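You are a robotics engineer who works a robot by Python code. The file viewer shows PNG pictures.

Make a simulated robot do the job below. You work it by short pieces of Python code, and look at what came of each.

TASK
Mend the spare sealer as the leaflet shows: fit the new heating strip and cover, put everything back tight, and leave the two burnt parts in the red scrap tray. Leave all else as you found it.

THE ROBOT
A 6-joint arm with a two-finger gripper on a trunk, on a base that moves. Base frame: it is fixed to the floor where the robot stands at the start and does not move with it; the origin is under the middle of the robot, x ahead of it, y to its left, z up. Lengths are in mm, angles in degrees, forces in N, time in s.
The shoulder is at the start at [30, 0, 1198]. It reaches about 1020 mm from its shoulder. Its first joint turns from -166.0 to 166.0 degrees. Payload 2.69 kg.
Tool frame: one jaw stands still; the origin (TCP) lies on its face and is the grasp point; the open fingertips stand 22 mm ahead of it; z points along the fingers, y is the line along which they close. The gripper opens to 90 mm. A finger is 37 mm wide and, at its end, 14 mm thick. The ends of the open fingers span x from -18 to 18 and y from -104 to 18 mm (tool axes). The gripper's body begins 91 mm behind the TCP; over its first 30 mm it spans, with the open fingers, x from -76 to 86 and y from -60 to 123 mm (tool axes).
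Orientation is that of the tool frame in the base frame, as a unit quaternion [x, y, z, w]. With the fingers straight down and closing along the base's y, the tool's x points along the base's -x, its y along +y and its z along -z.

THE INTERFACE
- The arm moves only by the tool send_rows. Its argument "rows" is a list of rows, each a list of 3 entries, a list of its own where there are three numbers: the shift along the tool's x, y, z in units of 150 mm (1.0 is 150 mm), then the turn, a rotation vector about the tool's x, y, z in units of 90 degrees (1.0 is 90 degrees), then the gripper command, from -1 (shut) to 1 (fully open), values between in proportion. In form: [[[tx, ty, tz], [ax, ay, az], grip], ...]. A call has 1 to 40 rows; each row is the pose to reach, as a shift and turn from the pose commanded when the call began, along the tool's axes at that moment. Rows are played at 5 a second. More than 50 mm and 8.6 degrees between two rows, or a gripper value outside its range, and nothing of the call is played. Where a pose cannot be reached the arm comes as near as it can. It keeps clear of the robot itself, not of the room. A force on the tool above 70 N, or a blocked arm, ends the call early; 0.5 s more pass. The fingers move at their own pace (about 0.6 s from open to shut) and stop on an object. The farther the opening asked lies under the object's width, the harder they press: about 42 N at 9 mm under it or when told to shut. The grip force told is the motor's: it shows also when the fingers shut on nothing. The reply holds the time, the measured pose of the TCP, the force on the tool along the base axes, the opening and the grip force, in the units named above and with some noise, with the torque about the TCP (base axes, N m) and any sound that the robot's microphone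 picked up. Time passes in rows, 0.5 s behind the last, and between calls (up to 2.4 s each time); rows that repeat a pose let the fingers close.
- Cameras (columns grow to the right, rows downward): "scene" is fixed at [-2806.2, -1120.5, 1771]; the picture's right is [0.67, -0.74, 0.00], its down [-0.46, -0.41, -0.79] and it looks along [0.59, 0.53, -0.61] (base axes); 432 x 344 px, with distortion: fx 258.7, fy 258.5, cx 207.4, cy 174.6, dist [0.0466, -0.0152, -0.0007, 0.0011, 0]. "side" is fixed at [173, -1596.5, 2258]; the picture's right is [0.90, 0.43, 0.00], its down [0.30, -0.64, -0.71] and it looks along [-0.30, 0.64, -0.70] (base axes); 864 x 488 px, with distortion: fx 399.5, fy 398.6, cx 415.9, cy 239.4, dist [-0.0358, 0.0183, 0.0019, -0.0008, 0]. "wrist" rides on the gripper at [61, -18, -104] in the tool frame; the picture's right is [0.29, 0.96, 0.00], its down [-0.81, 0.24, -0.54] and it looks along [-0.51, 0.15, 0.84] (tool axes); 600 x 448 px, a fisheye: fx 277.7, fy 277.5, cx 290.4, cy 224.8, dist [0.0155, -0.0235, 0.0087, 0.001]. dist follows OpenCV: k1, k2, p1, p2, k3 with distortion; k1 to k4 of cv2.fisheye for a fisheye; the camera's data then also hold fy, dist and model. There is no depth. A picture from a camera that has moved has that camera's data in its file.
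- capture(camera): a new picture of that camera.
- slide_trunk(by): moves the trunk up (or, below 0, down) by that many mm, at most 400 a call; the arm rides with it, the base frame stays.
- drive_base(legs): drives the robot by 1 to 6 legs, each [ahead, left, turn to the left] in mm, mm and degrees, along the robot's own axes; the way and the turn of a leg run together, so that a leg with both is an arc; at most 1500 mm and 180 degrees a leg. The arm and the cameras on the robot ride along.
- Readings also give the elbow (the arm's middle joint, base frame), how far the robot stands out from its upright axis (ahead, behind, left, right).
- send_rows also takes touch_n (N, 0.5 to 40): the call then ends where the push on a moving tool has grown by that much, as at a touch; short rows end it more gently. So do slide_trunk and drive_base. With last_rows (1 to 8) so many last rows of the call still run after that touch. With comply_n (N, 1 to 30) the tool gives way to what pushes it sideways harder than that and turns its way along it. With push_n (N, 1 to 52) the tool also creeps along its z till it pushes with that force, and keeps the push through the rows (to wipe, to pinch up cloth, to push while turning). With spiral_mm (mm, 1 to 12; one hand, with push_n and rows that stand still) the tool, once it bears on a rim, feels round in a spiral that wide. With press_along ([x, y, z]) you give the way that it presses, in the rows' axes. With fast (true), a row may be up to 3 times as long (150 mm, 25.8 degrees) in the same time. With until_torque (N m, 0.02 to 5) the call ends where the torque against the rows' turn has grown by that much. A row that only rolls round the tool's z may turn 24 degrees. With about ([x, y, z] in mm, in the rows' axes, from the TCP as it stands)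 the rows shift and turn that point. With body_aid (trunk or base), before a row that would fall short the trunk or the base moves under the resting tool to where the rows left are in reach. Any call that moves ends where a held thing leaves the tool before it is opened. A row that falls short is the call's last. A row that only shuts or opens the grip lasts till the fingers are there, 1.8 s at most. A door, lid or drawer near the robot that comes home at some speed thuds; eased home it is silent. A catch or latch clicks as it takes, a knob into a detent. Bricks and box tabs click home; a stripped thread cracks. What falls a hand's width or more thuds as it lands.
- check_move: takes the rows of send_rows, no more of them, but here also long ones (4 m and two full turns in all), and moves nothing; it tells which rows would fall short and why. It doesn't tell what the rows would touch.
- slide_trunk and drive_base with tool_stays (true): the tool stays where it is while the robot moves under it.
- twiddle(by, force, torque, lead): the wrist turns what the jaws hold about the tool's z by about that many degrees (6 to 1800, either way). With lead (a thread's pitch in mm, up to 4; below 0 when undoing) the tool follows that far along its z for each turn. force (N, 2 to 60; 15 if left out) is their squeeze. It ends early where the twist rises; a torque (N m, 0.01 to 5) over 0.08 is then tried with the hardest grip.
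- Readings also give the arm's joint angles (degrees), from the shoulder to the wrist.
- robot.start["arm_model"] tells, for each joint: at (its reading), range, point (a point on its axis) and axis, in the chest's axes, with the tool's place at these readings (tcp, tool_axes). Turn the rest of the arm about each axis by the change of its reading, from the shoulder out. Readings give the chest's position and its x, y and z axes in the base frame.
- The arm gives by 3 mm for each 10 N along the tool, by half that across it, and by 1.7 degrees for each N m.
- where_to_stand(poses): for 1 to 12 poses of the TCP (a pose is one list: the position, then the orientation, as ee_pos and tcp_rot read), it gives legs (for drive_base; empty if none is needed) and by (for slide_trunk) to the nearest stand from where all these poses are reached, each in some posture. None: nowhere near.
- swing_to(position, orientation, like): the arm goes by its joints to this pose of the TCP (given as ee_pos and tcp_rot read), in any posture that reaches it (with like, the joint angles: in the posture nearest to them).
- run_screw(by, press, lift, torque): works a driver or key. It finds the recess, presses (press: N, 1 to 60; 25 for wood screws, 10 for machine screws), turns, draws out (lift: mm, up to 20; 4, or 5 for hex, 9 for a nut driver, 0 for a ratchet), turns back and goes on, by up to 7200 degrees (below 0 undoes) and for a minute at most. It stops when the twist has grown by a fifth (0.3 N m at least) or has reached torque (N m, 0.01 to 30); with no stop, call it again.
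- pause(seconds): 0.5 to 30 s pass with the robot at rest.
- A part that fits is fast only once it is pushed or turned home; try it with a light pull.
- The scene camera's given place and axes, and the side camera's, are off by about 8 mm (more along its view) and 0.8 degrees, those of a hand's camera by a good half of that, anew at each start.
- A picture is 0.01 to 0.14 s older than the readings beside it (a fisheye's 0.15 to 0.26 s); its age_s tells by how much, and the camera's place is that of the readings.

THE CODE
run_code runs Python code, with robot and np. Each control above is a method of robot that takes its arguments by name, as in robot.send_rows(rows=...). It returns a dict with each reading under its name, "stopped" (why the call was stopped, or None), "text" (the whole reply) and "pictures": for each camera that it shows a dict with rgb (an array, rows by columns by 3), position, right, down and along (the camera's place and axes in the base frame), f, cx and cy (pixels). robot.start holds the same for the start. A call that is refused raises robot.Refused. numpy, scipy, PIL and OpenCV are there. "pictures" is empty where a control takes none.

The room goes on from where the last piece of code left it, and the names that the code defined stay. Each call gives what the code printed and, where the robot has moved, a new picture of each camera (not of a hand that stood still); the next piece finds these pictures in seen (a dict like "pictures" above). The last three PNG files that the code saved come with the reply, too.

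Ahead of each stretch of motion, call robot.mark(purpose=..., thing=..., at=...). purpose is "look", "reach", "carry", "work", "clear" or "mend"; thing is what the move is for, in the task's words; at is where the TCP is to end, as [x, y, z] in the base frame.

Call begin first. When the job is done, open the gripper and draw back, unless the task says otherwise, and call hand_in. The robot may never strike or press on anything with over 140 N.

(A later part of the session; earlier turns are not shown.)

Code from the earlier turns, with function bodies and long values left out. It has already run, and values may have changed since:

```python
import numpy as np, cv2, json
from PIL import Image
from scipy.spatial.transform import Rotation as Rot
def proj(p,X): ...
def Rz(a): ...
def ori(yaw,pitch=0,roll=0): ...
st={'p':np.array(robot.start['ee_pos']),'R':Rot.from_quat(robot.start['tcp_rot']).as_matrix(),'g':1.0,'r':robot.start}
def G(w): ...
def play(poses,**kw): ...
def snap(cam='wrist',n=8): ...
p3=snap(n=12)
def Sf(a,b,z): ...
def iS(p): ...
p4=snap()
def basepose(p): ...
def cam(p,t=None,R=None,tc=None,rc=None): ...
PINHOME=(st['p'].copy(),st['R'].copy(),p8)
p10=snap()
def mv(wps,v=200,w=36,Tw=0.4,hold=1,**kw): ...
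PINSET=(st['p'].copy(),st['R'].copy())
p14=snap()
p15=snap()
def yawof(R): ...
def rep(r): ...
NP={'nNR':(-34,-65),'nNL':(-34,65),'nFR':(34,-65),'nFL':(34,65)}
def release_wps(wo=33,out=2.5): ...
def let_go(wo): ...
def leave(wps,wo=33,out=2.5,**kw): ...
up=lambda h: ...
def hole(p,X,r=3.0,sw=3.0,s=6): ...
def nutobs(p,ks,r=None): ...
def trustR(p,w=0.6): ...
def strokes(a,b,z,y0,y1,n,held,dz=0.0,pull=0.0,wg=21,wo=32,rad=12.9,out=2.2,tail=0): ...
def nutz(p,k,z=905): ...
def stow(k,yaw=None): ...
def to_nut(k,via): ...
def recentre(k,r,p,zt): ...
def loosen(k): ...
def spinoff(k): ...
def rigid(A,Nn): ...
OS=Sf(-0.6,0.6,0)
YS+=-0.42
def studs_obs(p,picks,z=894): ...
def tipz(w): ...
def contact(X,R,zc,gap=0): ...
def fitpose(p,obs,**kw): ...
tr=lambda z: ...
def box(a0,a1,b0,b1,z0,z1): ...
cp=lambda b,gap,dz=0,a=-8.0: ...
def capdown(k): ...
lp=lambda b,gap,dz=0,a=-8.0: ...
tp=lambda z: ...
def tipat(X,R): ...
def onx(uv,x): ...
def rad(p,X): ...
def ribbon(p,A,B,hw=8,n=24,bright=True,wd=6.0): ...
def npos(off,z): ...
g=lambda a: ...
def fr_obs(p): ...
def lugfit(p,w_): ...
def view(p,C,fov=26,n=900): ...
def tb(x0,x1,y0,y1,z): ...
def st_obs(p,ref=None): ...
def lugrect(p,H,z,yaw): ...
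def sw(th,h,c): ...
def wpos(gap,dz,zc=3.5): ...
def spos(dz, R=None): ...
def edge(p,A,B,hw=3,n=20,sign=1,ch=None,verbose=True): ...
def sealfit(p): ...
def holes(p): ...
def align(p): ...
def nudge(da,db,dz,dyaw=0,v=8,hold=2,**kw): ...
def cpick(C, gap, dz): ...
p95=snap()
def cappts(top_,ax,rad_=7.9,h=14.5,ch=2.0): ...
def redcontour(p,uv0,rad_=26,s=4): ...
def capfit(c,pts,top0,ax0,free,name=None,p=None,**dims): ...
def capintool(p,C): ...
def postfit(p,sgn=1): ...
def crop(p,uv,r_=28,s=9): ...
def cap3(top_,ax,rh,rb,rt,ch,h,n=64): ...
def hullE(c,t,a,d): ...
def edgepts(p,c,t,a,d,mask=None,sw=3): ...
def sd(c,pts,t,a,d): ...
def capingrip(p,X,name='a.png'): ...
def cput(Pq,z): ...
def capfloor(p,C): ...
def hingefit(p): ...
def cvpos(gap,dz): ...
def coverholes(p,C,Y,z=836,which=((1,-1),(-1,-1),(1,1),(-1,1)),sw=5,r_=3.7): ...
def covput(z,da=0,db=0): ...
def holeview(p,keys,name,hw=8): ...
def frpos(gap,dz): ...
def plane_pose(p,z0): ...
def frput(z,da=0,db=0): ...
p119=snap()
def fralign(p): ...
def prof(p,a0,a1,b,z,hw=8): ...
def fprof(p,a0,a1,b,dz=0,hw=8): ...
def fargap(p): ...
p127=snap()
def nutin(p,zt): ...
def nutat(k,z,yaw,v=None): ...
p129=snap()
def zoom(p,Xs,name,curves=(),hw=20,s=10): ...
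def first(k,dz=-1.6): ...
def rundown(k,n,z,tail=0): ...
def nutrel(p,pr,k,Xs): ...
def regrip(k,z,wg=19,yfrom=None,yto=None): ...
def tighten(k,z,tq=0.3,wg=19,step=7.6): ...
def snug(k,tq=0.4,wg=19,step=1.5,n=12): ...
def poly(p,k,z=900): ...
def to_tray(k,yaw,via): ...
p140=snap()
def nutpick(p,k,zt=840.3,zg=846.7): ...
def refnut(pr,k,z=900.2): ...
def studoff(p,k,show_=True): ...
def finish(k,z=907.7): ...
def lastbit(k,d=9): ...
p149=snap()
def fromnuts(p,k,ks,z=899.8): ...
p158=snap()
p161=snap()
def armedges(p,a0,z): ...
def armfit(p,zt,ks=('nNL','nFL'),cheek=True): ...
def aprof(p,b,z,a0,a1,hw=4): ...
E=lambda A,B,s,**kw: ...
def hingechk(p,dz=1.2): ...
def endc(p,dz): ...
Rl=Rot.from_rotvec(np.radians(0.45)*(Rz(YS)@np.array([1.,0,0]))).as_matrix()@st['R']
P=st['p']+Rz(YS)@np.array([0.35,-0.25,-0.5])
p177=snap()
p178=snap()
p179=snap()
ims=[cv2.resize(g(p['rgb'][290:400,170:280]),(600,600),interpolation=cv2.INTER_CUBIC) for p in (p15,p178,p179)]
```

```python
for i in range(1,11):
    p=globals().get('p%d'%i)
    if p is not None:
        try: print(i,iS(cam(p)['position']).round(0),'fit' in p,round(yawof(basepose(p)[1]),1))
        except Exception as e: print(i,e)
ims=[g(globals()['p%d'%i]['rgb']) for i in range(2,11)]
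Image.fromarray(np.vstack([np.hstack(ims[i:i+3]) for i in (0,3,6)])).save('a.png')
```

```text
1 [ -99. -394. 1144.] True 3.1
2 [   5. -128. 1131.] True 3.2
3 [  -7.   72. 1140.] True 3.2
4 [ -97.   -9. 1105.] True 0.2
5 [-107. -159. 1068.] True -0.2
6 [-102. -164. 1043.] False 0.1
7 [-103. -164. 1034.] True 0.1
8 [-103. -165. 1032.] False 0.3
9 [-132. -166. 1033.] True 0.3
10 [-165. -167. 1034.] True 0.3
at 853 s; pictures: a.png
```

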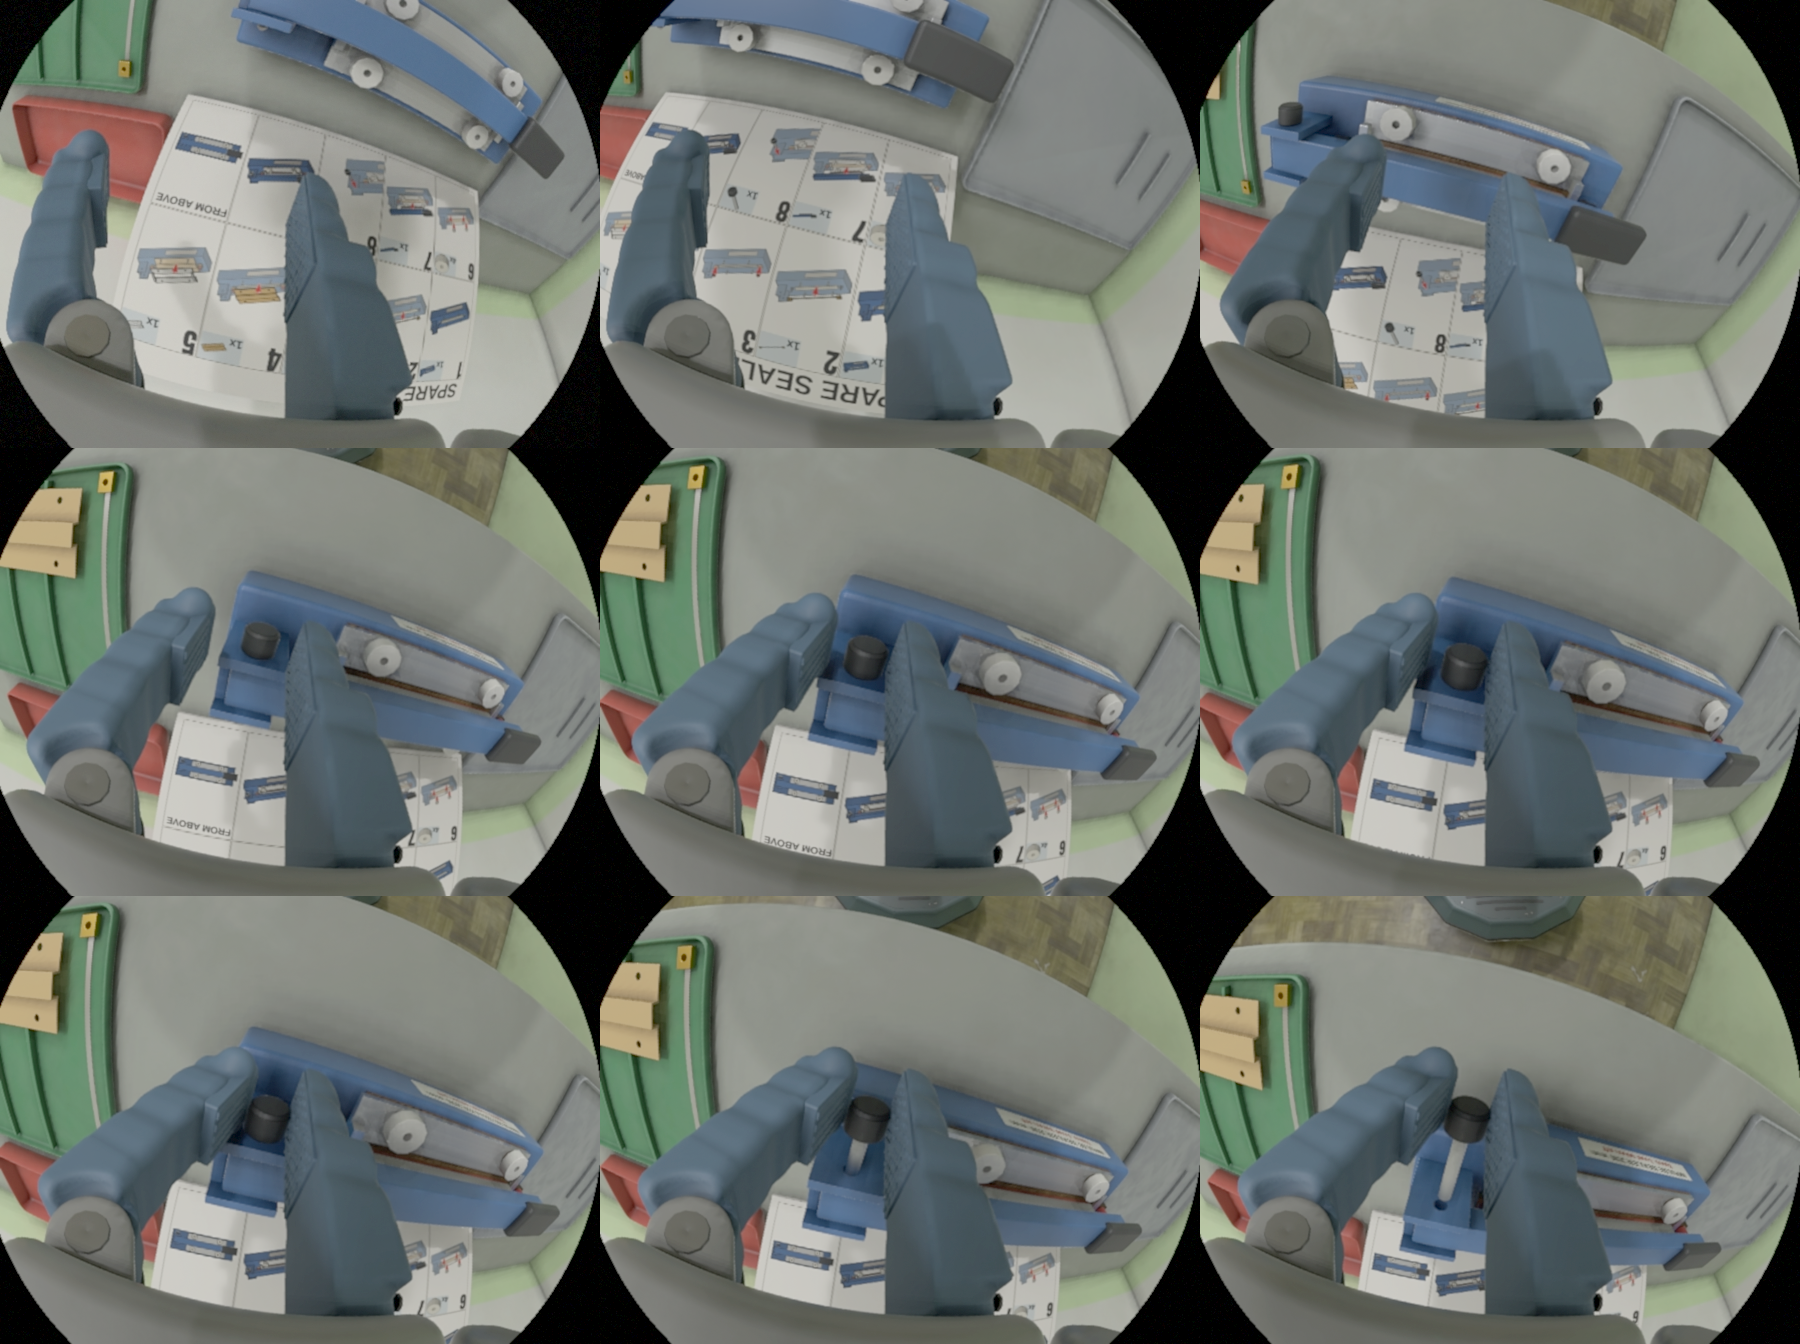

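```python
for p,n in ((p3,3),(p4,4),(p14,14),(p15,15),(p179,179)):
    o={kk:hole(p,Sf(*NP[kk],899.8),sw=4) for kk in ('nNL','nFL')}
    out=[]
    for z in (927,):
        bs=np.arange(76,84.01,.1); c=cam(p); im=p['rgb'].astype(np.float32); pr=0
        for a in np.linspace(-9,9,37):
            uv=proj(c,np.array([Sf(a,b,z) for b in bs])).astype(np.float32); pr=pr+cv2.remap(im,uv[:,:1],uv[:,1:],cv2.INTER_CUBIC)[:,0]/37
        v=pr[:,2]-pr[:,0]; h=(v[:8].mean()+v[-8:].mean())/2; i=np.argmax(v<h); out.append(round(float(np.interp(-h,-v[i-1:i+1],bs[i-1:i+1])),2))
    print(n,iS(cam(p)['position']).round(0),{kk:(v[1].round(1).tolist(),round(v[2],2)) for kk,v in o.items()},out)
def side(p,a,b0,b1,z0,z1,s):
    B,Z=np.meshgrid(np.arange(b1,b0,-1/s),np.arange(z1,z0,-1/s)); X=(np.stack([np.full_like(B,a),B,Z],-1).reshape(-1,3)@Rz(YS).T)+OS
    U=proj(cam(p),X).reshape(*B.shape,2).astype(np.float32); im=np.ascontiguousarray(g(cv2.remap(p['rgb'],U[...,0],U[...,1],cv2.INTER_CUBIC)))
    for b in range(int(np.ceil(b0/5))*5,int(b1),5):
        for z in range(int(np.ceil(z0/5))*5,int(z1),5): cv2.drawMarker(im,(int((b1-b)*s),int((z1-z)*s)),(255,255,0),cv2.MARKER_CROSS,5,1)
        if b%10==0: cv2.putText(im,str(b),(int((b1-b)*s)-18,14),0,0.45,(255,255,0),1)
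    for z in range(int(np.ceil(z0/10))*10,int(z1),10): cv2.putText(im,str(z),(2,int((z1-z)*s)+5),0,0.45,(255,255,0),1)
    return im
a=side(p10,-24,-182,-128,898,936,12); b=side(p129,-18.5,-182,-128,898,936,12); c=side(p129,-97.5,-182,-128,831,869,12); d=side(p161,-96,-182,-128,831,869,12)
Image.fromarray(np.vstack([np.hstack([a,b]),np.hstack([c,d])])).save('a.png')
Image.fromarray(cv2.resize(g(p10['rgb'][190:330,200:310]),(880,1120),interpolation=cv2.INTER_CUBIC)).save('b.png')
```

```text
3 [  -7.   72. 1140.] {'nNL': ([0.2, -0.6], 0.3), 'nFL': ([-0.1, -0.2], 0.72)} [79.74]
4 [ -97.   -9. 1105.] {'nNL': ([0.2, -0.9], 0.64), 'nFL': ([-3.0, -2.5], 0.17)} [79.55]
14 [   2.   61. 1082.] {'nNL': ([0.1, -1.0], 0.78), 'nFL': ([0.1, -0.5], 0.74)} [79.46]
15 [  -5.   58. 1027.] {'nNL': ([0.6, -0.9], 0.81), 'nFL': ([0.7, -0.3], 0.74)} [79.55]
179 [  -2.   59. 1029.] {'nNL': ([-0.5, -0.9], 0.81), 'nFL': ([-0.4, -0.8], 0.74)} [78.95]
at 853 s; pictures: a.png, b.png
```

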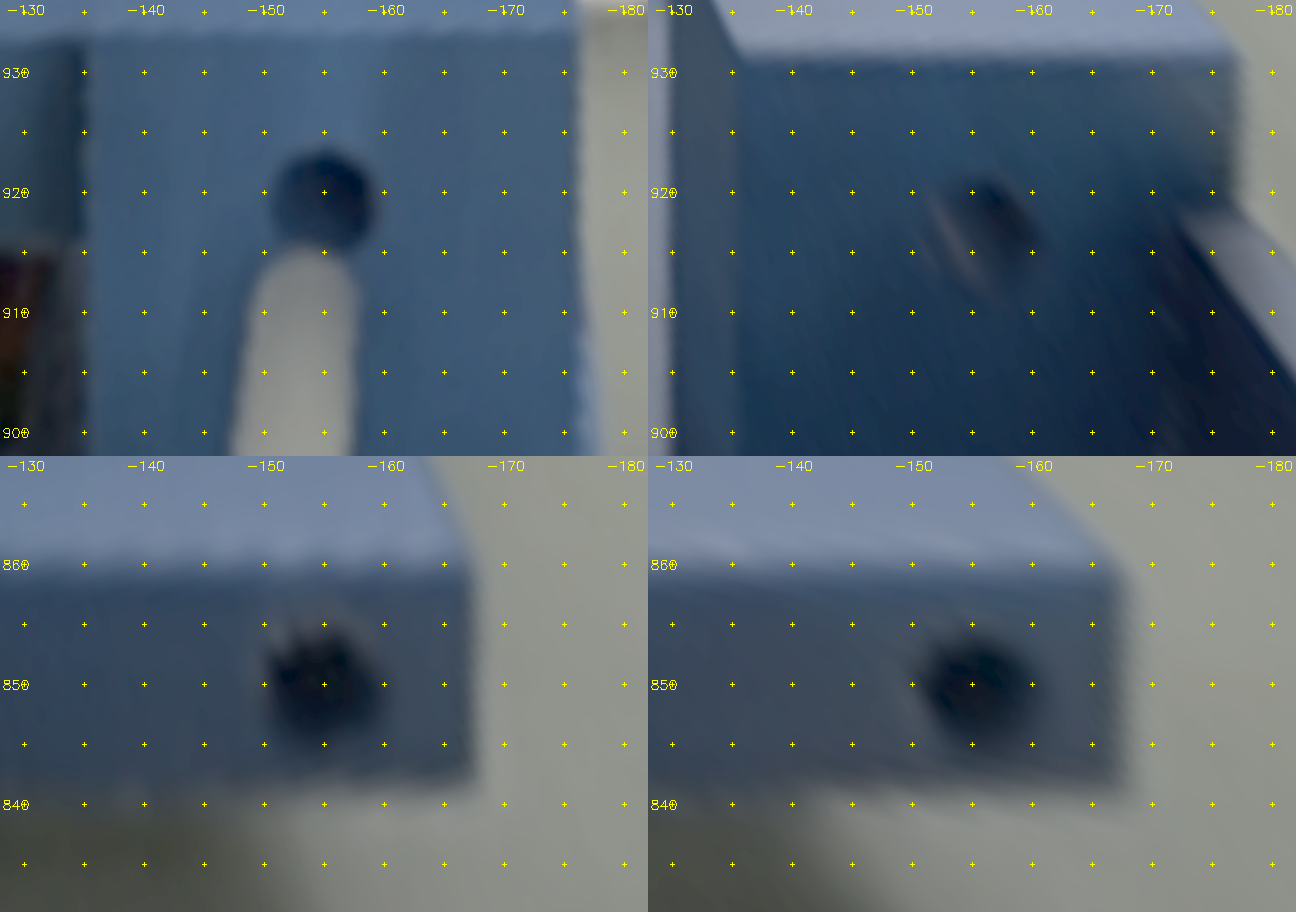

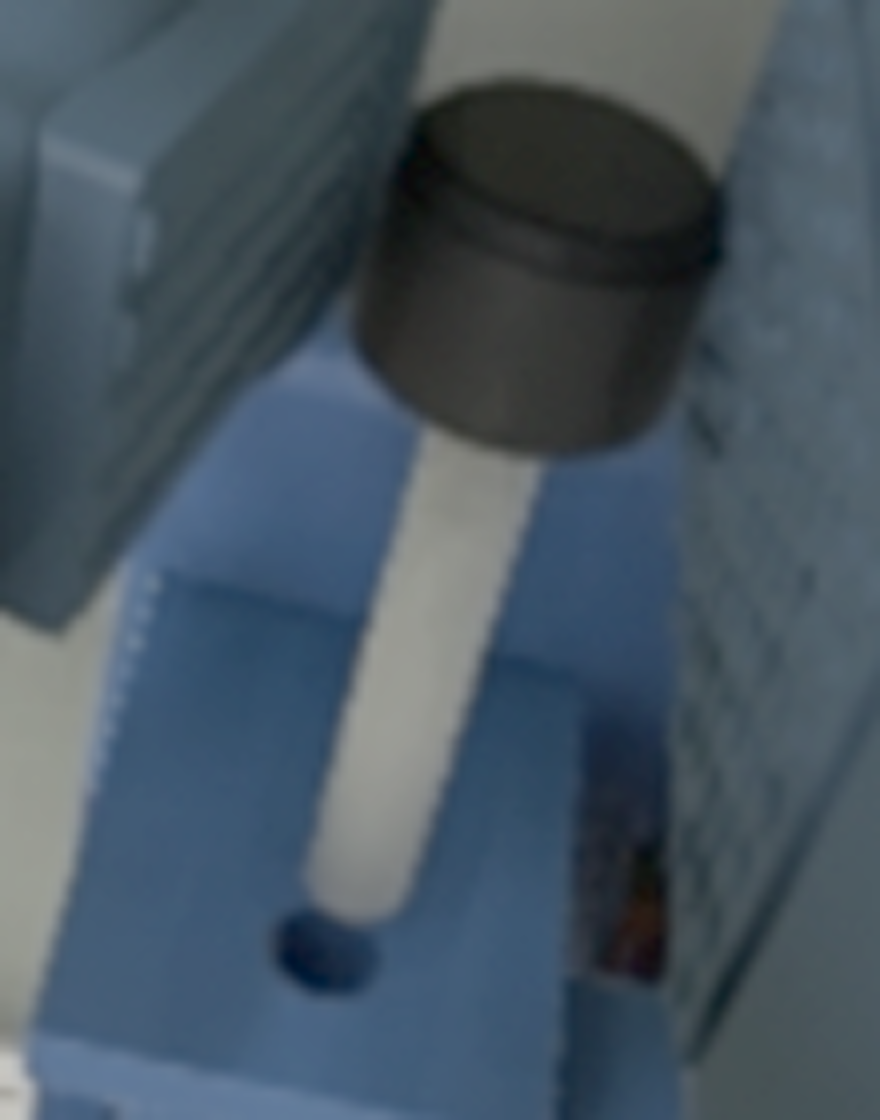

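```python
def pinmodel(K,u):
    K=np.array(K,float); u=np.array(u,float); u/=np.linalg.norm(u); v=np.cross([0,0,1],u); v/=np.linalg.norm(v); w=np.cross(u,v); t=np.linspace(0,2*np.pi,32,endpoint=False)
    C=lambda s,r:[K+u*s+(v*np.cos(x)+w*np.sin(x))*r for x in t]
    return [C(-7,10),C(7,10),C(7,4),C(57,4)]
def pinview(p,K,u,name=None,s=6,pad=25):
    cs=[proj(cam(p),np.array(c)) for c in pinmodel(K,u)]; A=np.vstack(cs); c=(A.min(0)+A.max(0))/2; h=70; b=(c-h).astype(int)
    padi=cv2.copyMakeBorder(p['rgb'],100,100,100,100,0); im=cv2.resize(g(padi[b[1]+100:b[1]+100+2*h,b[0]+100:b[0]+100+2*h]),(2*h*s,2*h*s),interpolation=cv2.INTER_CUBIC)
    for pair in ((0,1),(2,3)):
        hull=cv2.convexHull(np.float32(np.vstack([cs[i] for i in pair]))); cv2.polylines(im,[np.int32((hull[:,0]-b+.5)*s)],True,(255,0,0),1)
    if name: Image.fromarray(im).save(name)
    return im
def dirv(yaw,pitch): return Rz(YS+yaw)@np.array([np.cos(np.radians(pitch)),0,np.sin(np.radians(pitch))])
K=Sf(-93,259.5,834.3); u=dirv(-2,-6)
ims=[pinview(p,K,u,s=4) for p in (p140,p149,p158,p119,p95,p127)]
Image.fromarray(np.vstack([np.hstack(ims[:3]),np.hstack(ims[3:])])).save('a.png')
print(iS(PINSET[0]),PINSET[1].round(3),iS(PINHOME[0]),PINHOME[1].round(3))
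```

```text
[-103.06  269.79  847.6 ] [[-0.93  0.36 -0.1 ]
 [ 0.36  0.93  0.04]
 [ 0.1   0.   -0.99]] [ -40.45 -145.02  926.  ] [[-0.93  0.36  0.  ]
 [ 0.36  0.93  0.  ]
 [ 0.    0.   -1.  ]]
at 853 s; pictures: a.png
```

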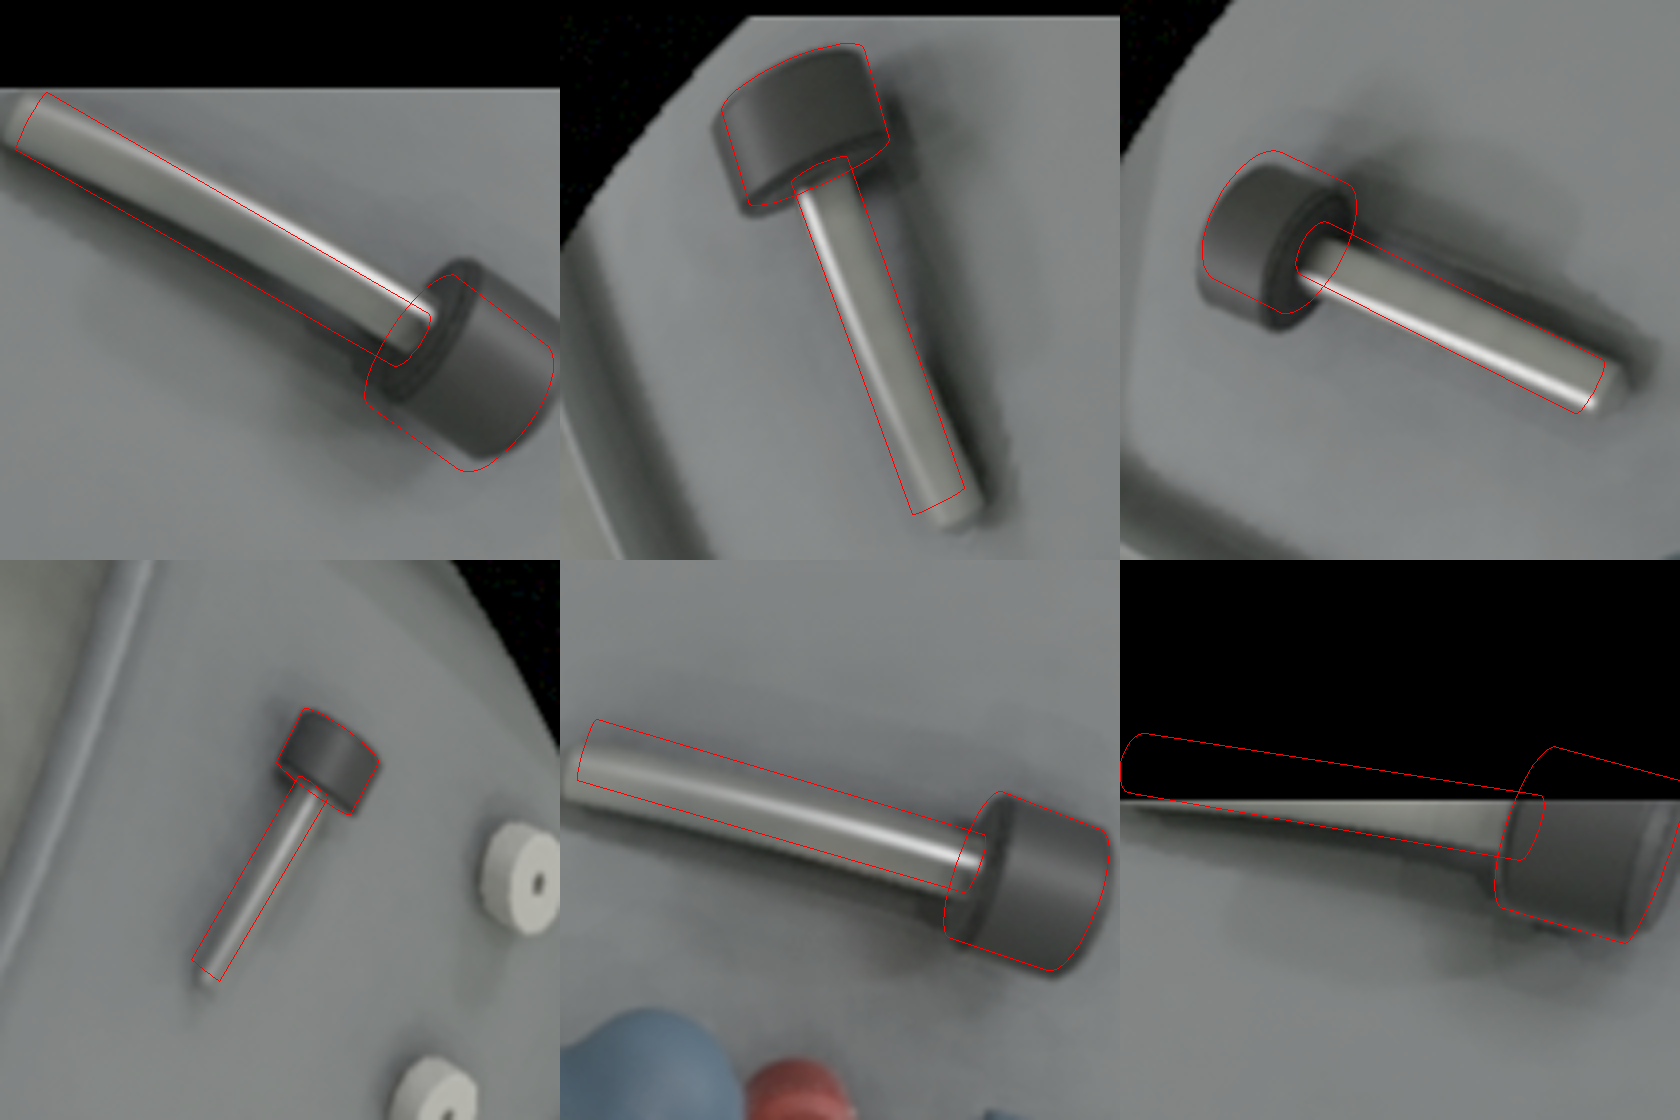

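```python
RPIN=ori(YS-0.3,-6.9,8); KP=Sf(-93,258.6,835.1); KT=np.array([-8,-10.2,10.2])
PG=KP-RPIN@KT; print(iS(PG))
robot.mark(purpose='reach',thing='hinge pin',at=PG.tolist())
H=PG+RPIN[:,1]*3.2
r=mv([(up(16),None,None,70),(up(48),None,None,140),(Sf(-45,120,972),ori(YS-48,-3,4),G(34)),(H+Rz(YS)@[3,-12,75],RPIN,G(29)),(H+[0,0,36],None,None,120),(H+[0,0,15],None,None,50)],v=200,w=40,hold=2)
p180=snap();fitpose(p180,[]); p180.setdefault('fit',basepose(p180))
pinview(p180,KP,dirv(-0.3,-6.9),'a.png',s=7);
```

```text
[-99.51 267.32 847.5 ]
t 857.7 pos [550.2, 314.1, 863.1] F [0.5, 0.4, -0.3] T [-0.01, -0.01, 0.01] w 30.0 ff 0.0 J [-27.2, 56.1, 0.0, 90.7, 19.2, 32.8, 32.8] stop None
    mean force: [-0.33, 0.22, 0.03] | joints allow a turn about the tool's z of: [140.0, -200.0]
    S [-102.2  268.9  863.1] err [-2.8 -1.6  0.2] rot err [ 0.22 -0.32  0.43] F(S) [ 0.3  0.6 -0.3]
at 858 s; pictures: scene, wrist, side, a.png
```

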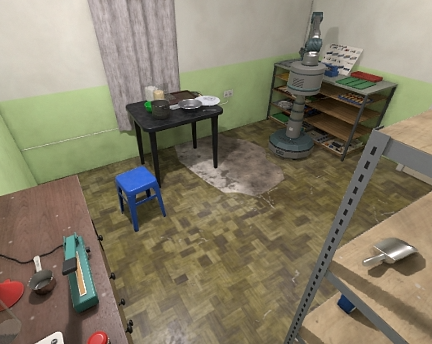

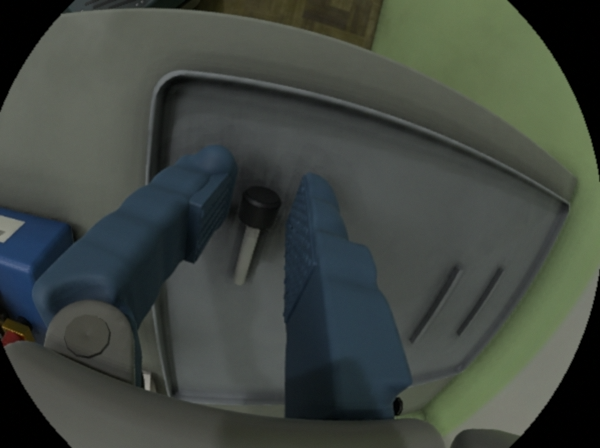

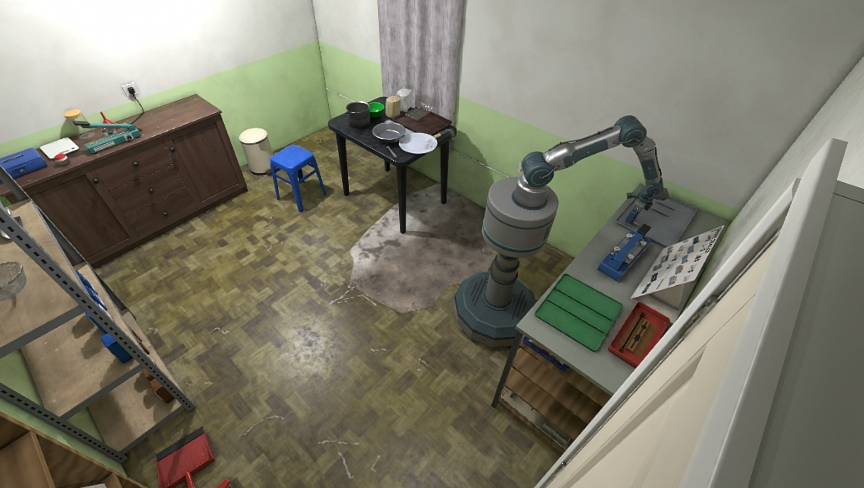

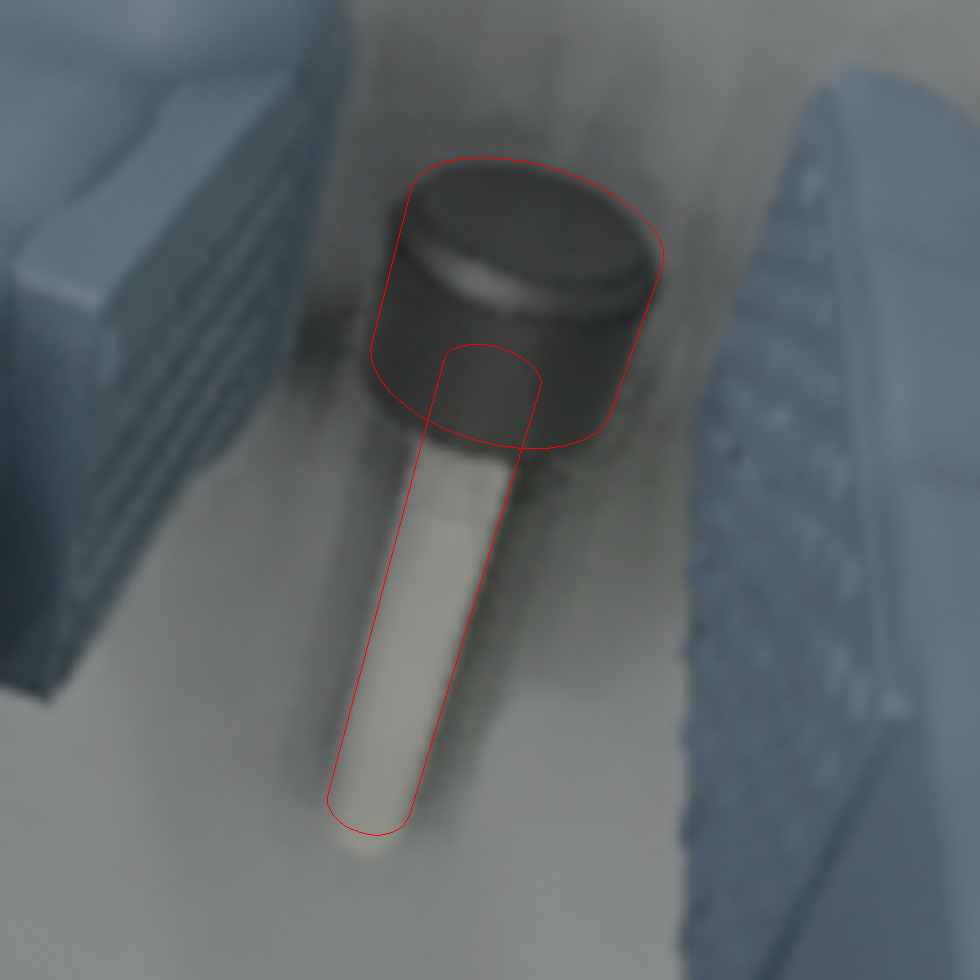

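```python
P=st['p']+Rz(YS)@np.array([2.8,-1.2,-9])
r=mv([(P,None,G(27),20),(P+Rz(YS)@np.array([0,-0.6,-8]),None,G(26),9)],Tw=0.2,hold=0,touch_n=2.5)
r=play([(st['p'],st['R'],G(12))]*3)
p181=snap(); p181['fit']=basepose(p181); t,R=p181['fit']
pinview(p181,t+R@KT,R@np.array([-1.,0,0]),'a.png',s=7);
```

```text
t 860.1 pos [553.5, 313.7, 847.3] F [-1.4, 0.2, 3.0] T [-0.04, -0.01, -0.03] w 26.6 ff 0.1 J [-26.9, 58.0, 0.0, 89.7, 19.4, 32.1, 32.3] stop stopped in row 8: the force on the tool changed by as much as was asked; the commanded pose now lies on the row's line, as far along as the tool got
    joints allow a turn about the tool's z of: [140.0, -200.0] | stopped in row 8: the force on the tool changed by as much as was asked; the commanded pose now lies on the row's line, as far along as the tool got
    S [-99.  269.8 847.3] err [-2.4  1.1  1.4] rot err [-0.14 -0.27  0.46] F(S) [-1.4 -0.3  3. ]
t 861.4 pos [553.1, 313.3, 847.3] F [0.5, 0.7, 2.0] T [-0.06, -0.05, 0.02] w 20.4 ff 35.4 J [-26.9, 57.9, 0.0, 89.8, 19.4, 32.0, 32.3] stop None
    mean force: [0.46, 0.22, 1.73] | joints allow a turn about the tool's z of: [140.0, -200.0]
at 861 s; pictures: scene, wrist, side, a.png
```

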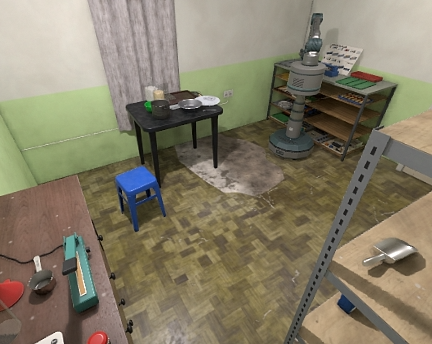

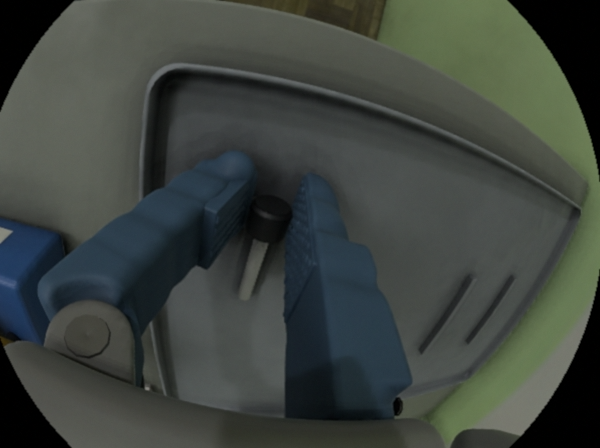

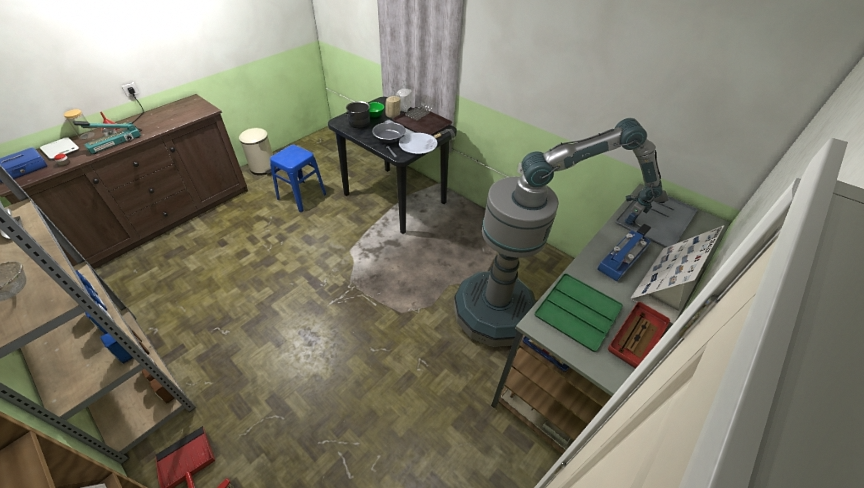

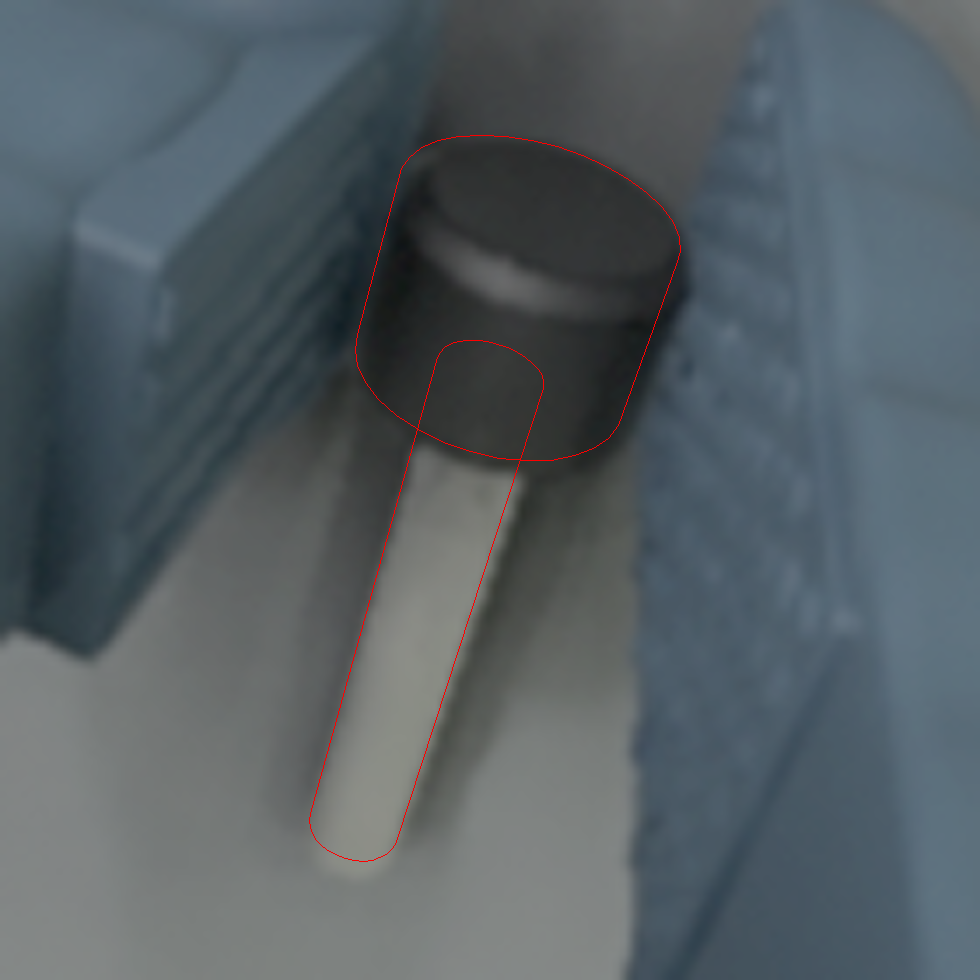

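```python
RI=ori(YS-0.4)
robot.mark(purpose='carry',thing='hinge pin',at=Sf(-43.5,-145.9,926.2).tolist())
r=mv([(up(12),None,None,45),(up(60)+Rz(YS)@[-3,-8,0],None,None,140),(Sf(-104,150,942),ori(YS-0.4,-2,2.5),None),(Sf(-104,-115,936),RI,None),(Sf(-103,-143,927.5),None,None,90),(Sf(-99,-145.9,926.2),None,None,18)],v=220,w=36,hold=2)
p182=snap(); fitpose(p182,[]); t,R=p182['fit']; KT=np.array([-8.3,-9.8,10.0])
im=pinview(p182,t+R@KT,R@np.array([-1.,0,0]),None,s=7); Image.fromarray(im).save('a.png')
a=side(p182,-24.2,-182,-128,898,936,12); b=side(p10,-22.4,-182,-128,898,936,12); Image.fromarray(np.hstack([a,b])).save('b.png')
```

```text
t 865.4 pos [400.4, -73.5, 925.7] F [-0.3, -0.1, -0.7] T [-0.01, 0.03, 0.03] w 20.4 ff 35.7 J [11.3, 32.2, 0.0, 134.4, 0.1, 13.3, 9.9] stop None
    mean force: [-0.06, -0.32, -0.53] | joints allow a turn about the tool's z of: [160.0, -180.0]
    S [ -99.1 -146.6  925.7] err [-0.1 -0.7 -0.5] rot err [0.   0.   0.64] F(S) [-0.2 -0.2 -0.7]
fit tcp [ -99.2 -147.2  925.5] d [-0.5 -0.1 -0.6] [0.03 0.04 0.  ] res [] leaf 4 0.06
at 865 s; pictures: scene, wrist, side, a.png, b.png
```

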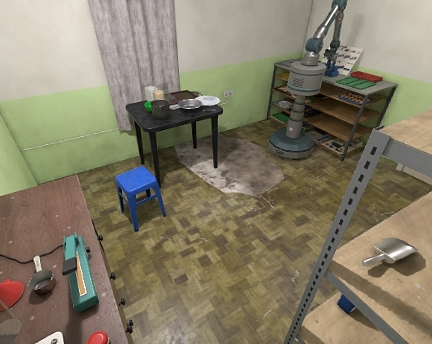

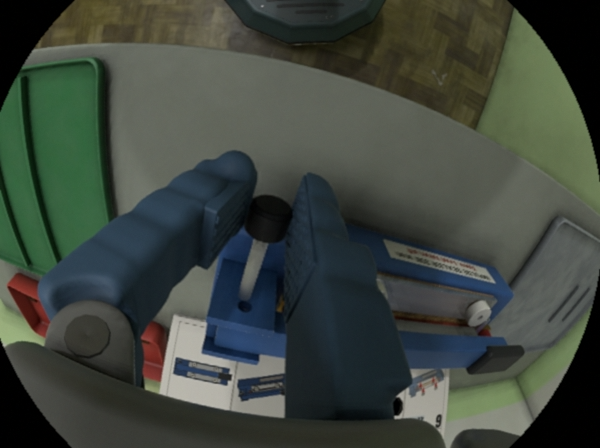

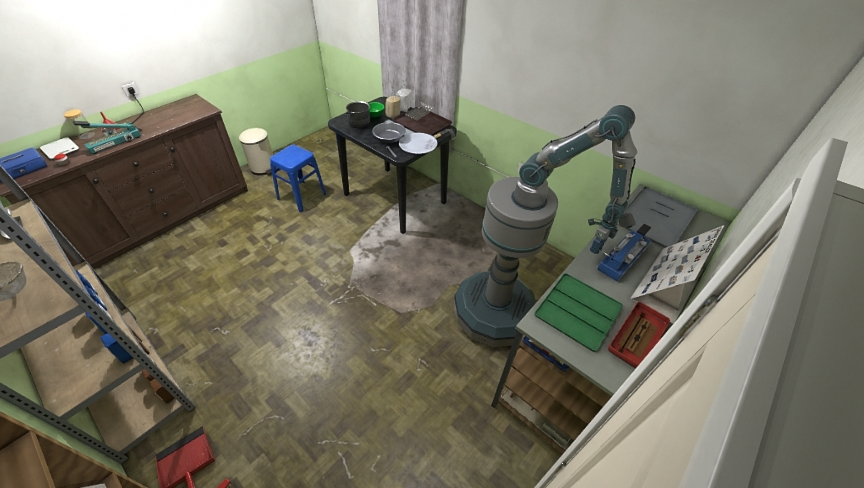

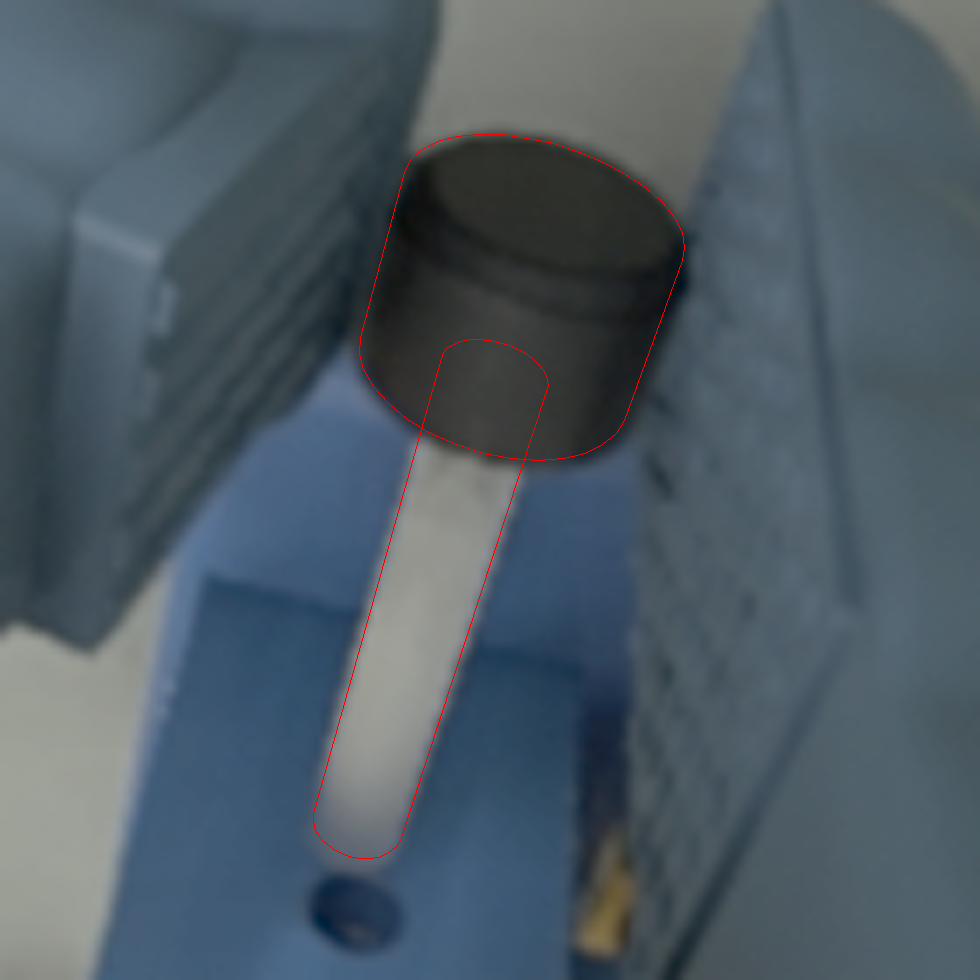

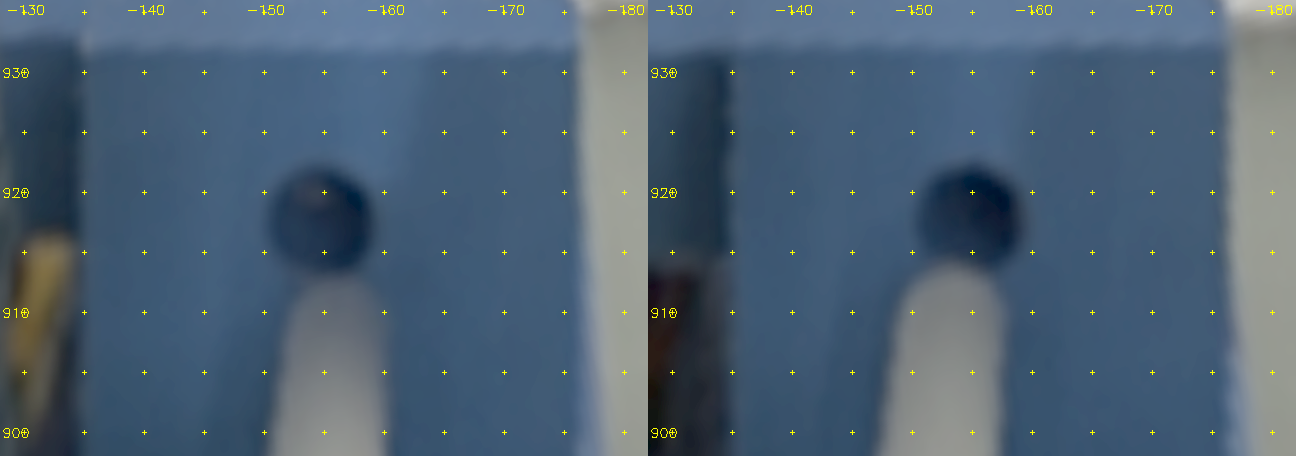

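```python
robot.mark(purpose='work',thing='hinge pin',at=Sf(-43.5,-145,927.3).tolist())
r=nudge(3.0,1.4,1.5,0,v=6)
def pinchk(p,name='b.png'):
    t,R=p['fit']; u=R@np.array([-1.,0,0]); K=t+R@KT; print('knob',iS(K).round(1),'shaft end',iS(K+57*u).round(1),'yaw',round(yawof(R),2))
    a=side(p,-24.2,-170,-140,902,934,24); T=iS(K+u*(-24.2-iS(K)[0]))
    cv2.circle(a,(int((-140-T[1])*24),int((934-T[2])*24)),4*24,(255,0,0),1)
    b=pinview(p,K,u,None,s=5); b=cv2.copyMakeBorder(b,0,a.shape[0]-b.shape[0],0,0,0); Image.fromarray(np.hstack([a,b])).save(name)
p183=snap(); fitpose(p183,[]); pinchk(p183)
```

```text
t 866.8 pos [404.0, -74.3, 927.8] F [-0.6, 0.4, -0.9] T [0.02, -0.06, -0.02] w 20.4 ff 35.8 J [11.2, 32.1, 0.0, 133.7, 0.1, 14.0, 9.9] stop None
    mean force: [-0.03, 0.2, -0.38] | joints allow a turn about the tool's z of: [160.0, -180.0]
    S [ -95.5 -146.   927.8] err [ 0.5 -1.5  0.1] rot err [0.   0.   0.64] F(S) [-0.7  0.2 -0.9]
fit tcp [ -94.4 -146.3  927.6] d [-0.3  0.  -0.3] [ 0.04  0.01 -0.  ] res [] leaf 4 0.06
knob [ -86.1 -156.   917.6] shaft end [ -29.1 -155.8  917.5] yaw 0.22
at 867 s; pictures: scene, wrist, side, b.png
```

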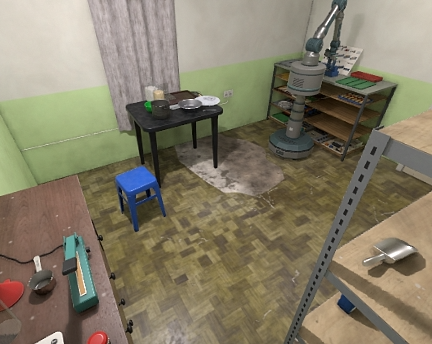

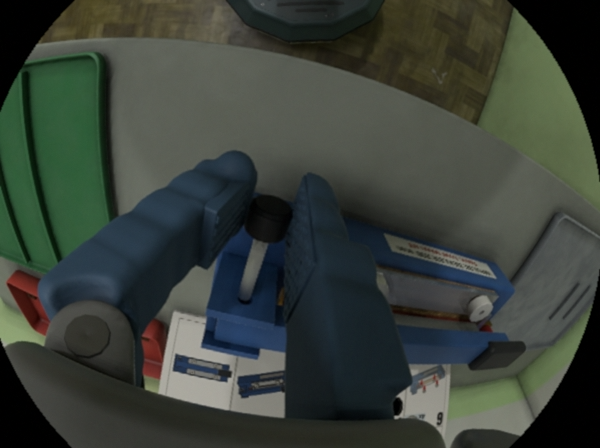

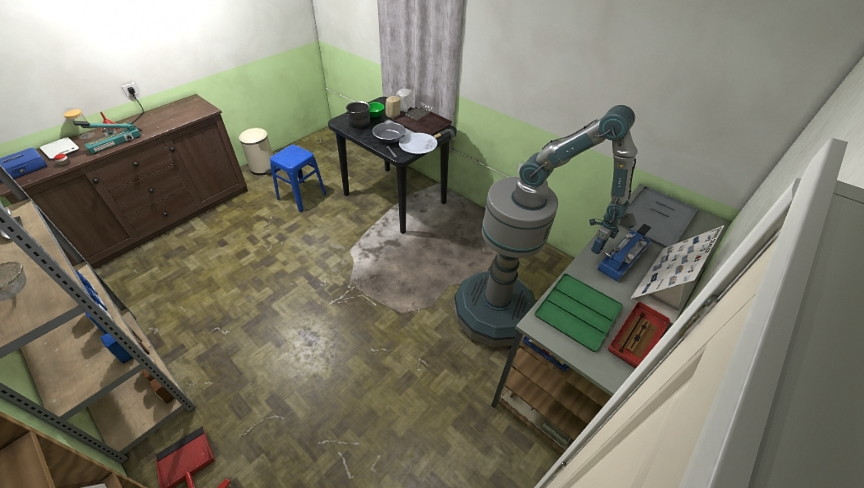

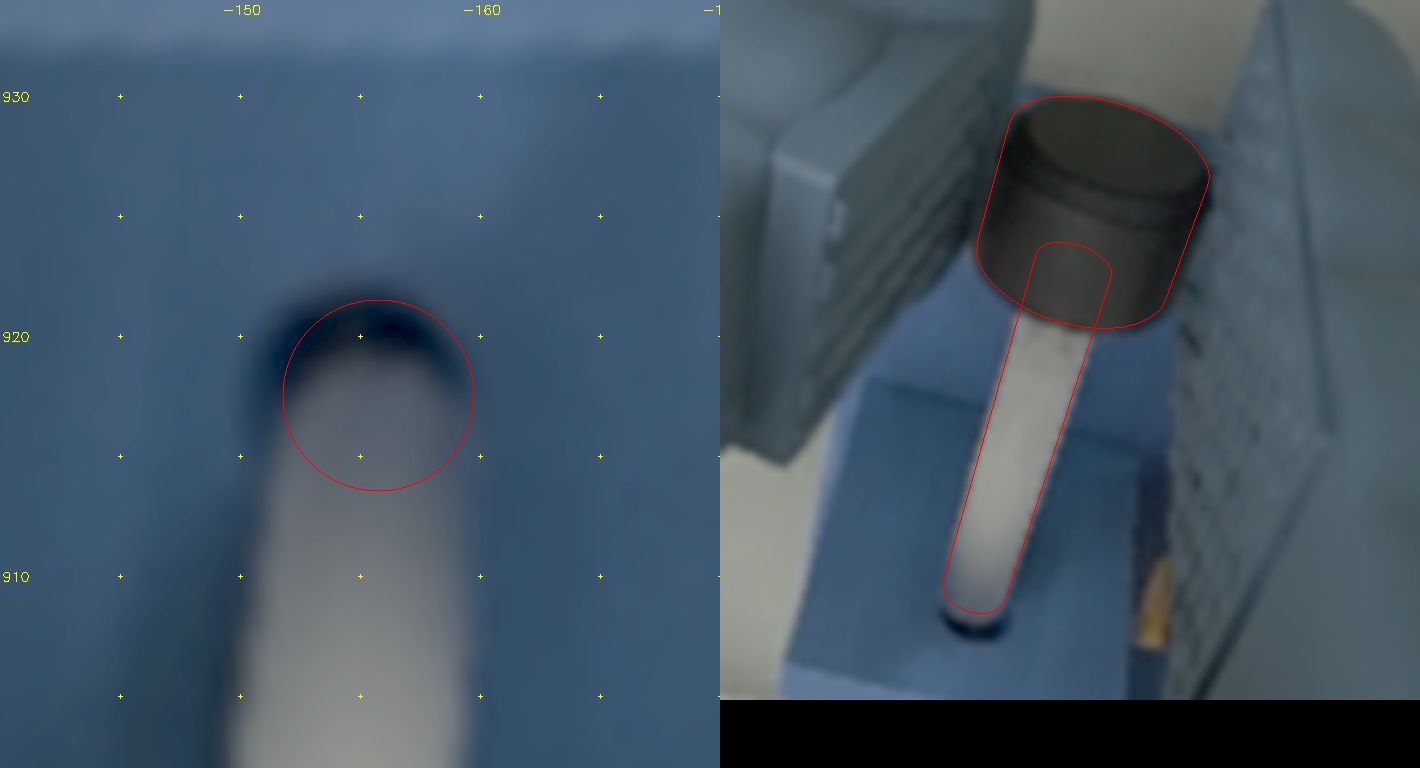

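```python
P=st['p']+Rz(YS)@np.array([2.0,0.4,0])
r=mv([(P,None,None,6),(P+Rz(YS)@np.array([24,0.05,0]),None,None,11)],Tw=0.2,hold=2,touch_n=4.5)
p184=snap(); fitpose(p184,[]); pinchk(p184)
```

```text
t 870.6 pos [428.7, -82.7, 927.6] F [0.5, -0.8, 0.1] T [0.0, 0.0, 0.05] w 20.4 ff 35.3 J [11.8, 33.7, 0.0, 129.4, 0.1, 16.8, 9.4] stop None
    mean force: [-0.08, 0.27, -0.24] | joints allow a turn about the tool's z of: [160.0, -180.0]
    S [ -69.4 -144.8  927.6] err [ 0.6 -0.7 -0.1] rot err [0.   0.   0.64] F(S) [ 0.8 -0.6  0.1]
fit tcp [ -69.1 -145.4  927.3] d [-0.3  0.  -0.3] [0.02 0.02 0.01] res [] leaf 4 0.05
knob [ -60.8 -155.2  917.3] shaft end [  -3.8 -155.   917.2] yaw 0.18
at 871 s; pictures: scene, wrist, side, b.png
```

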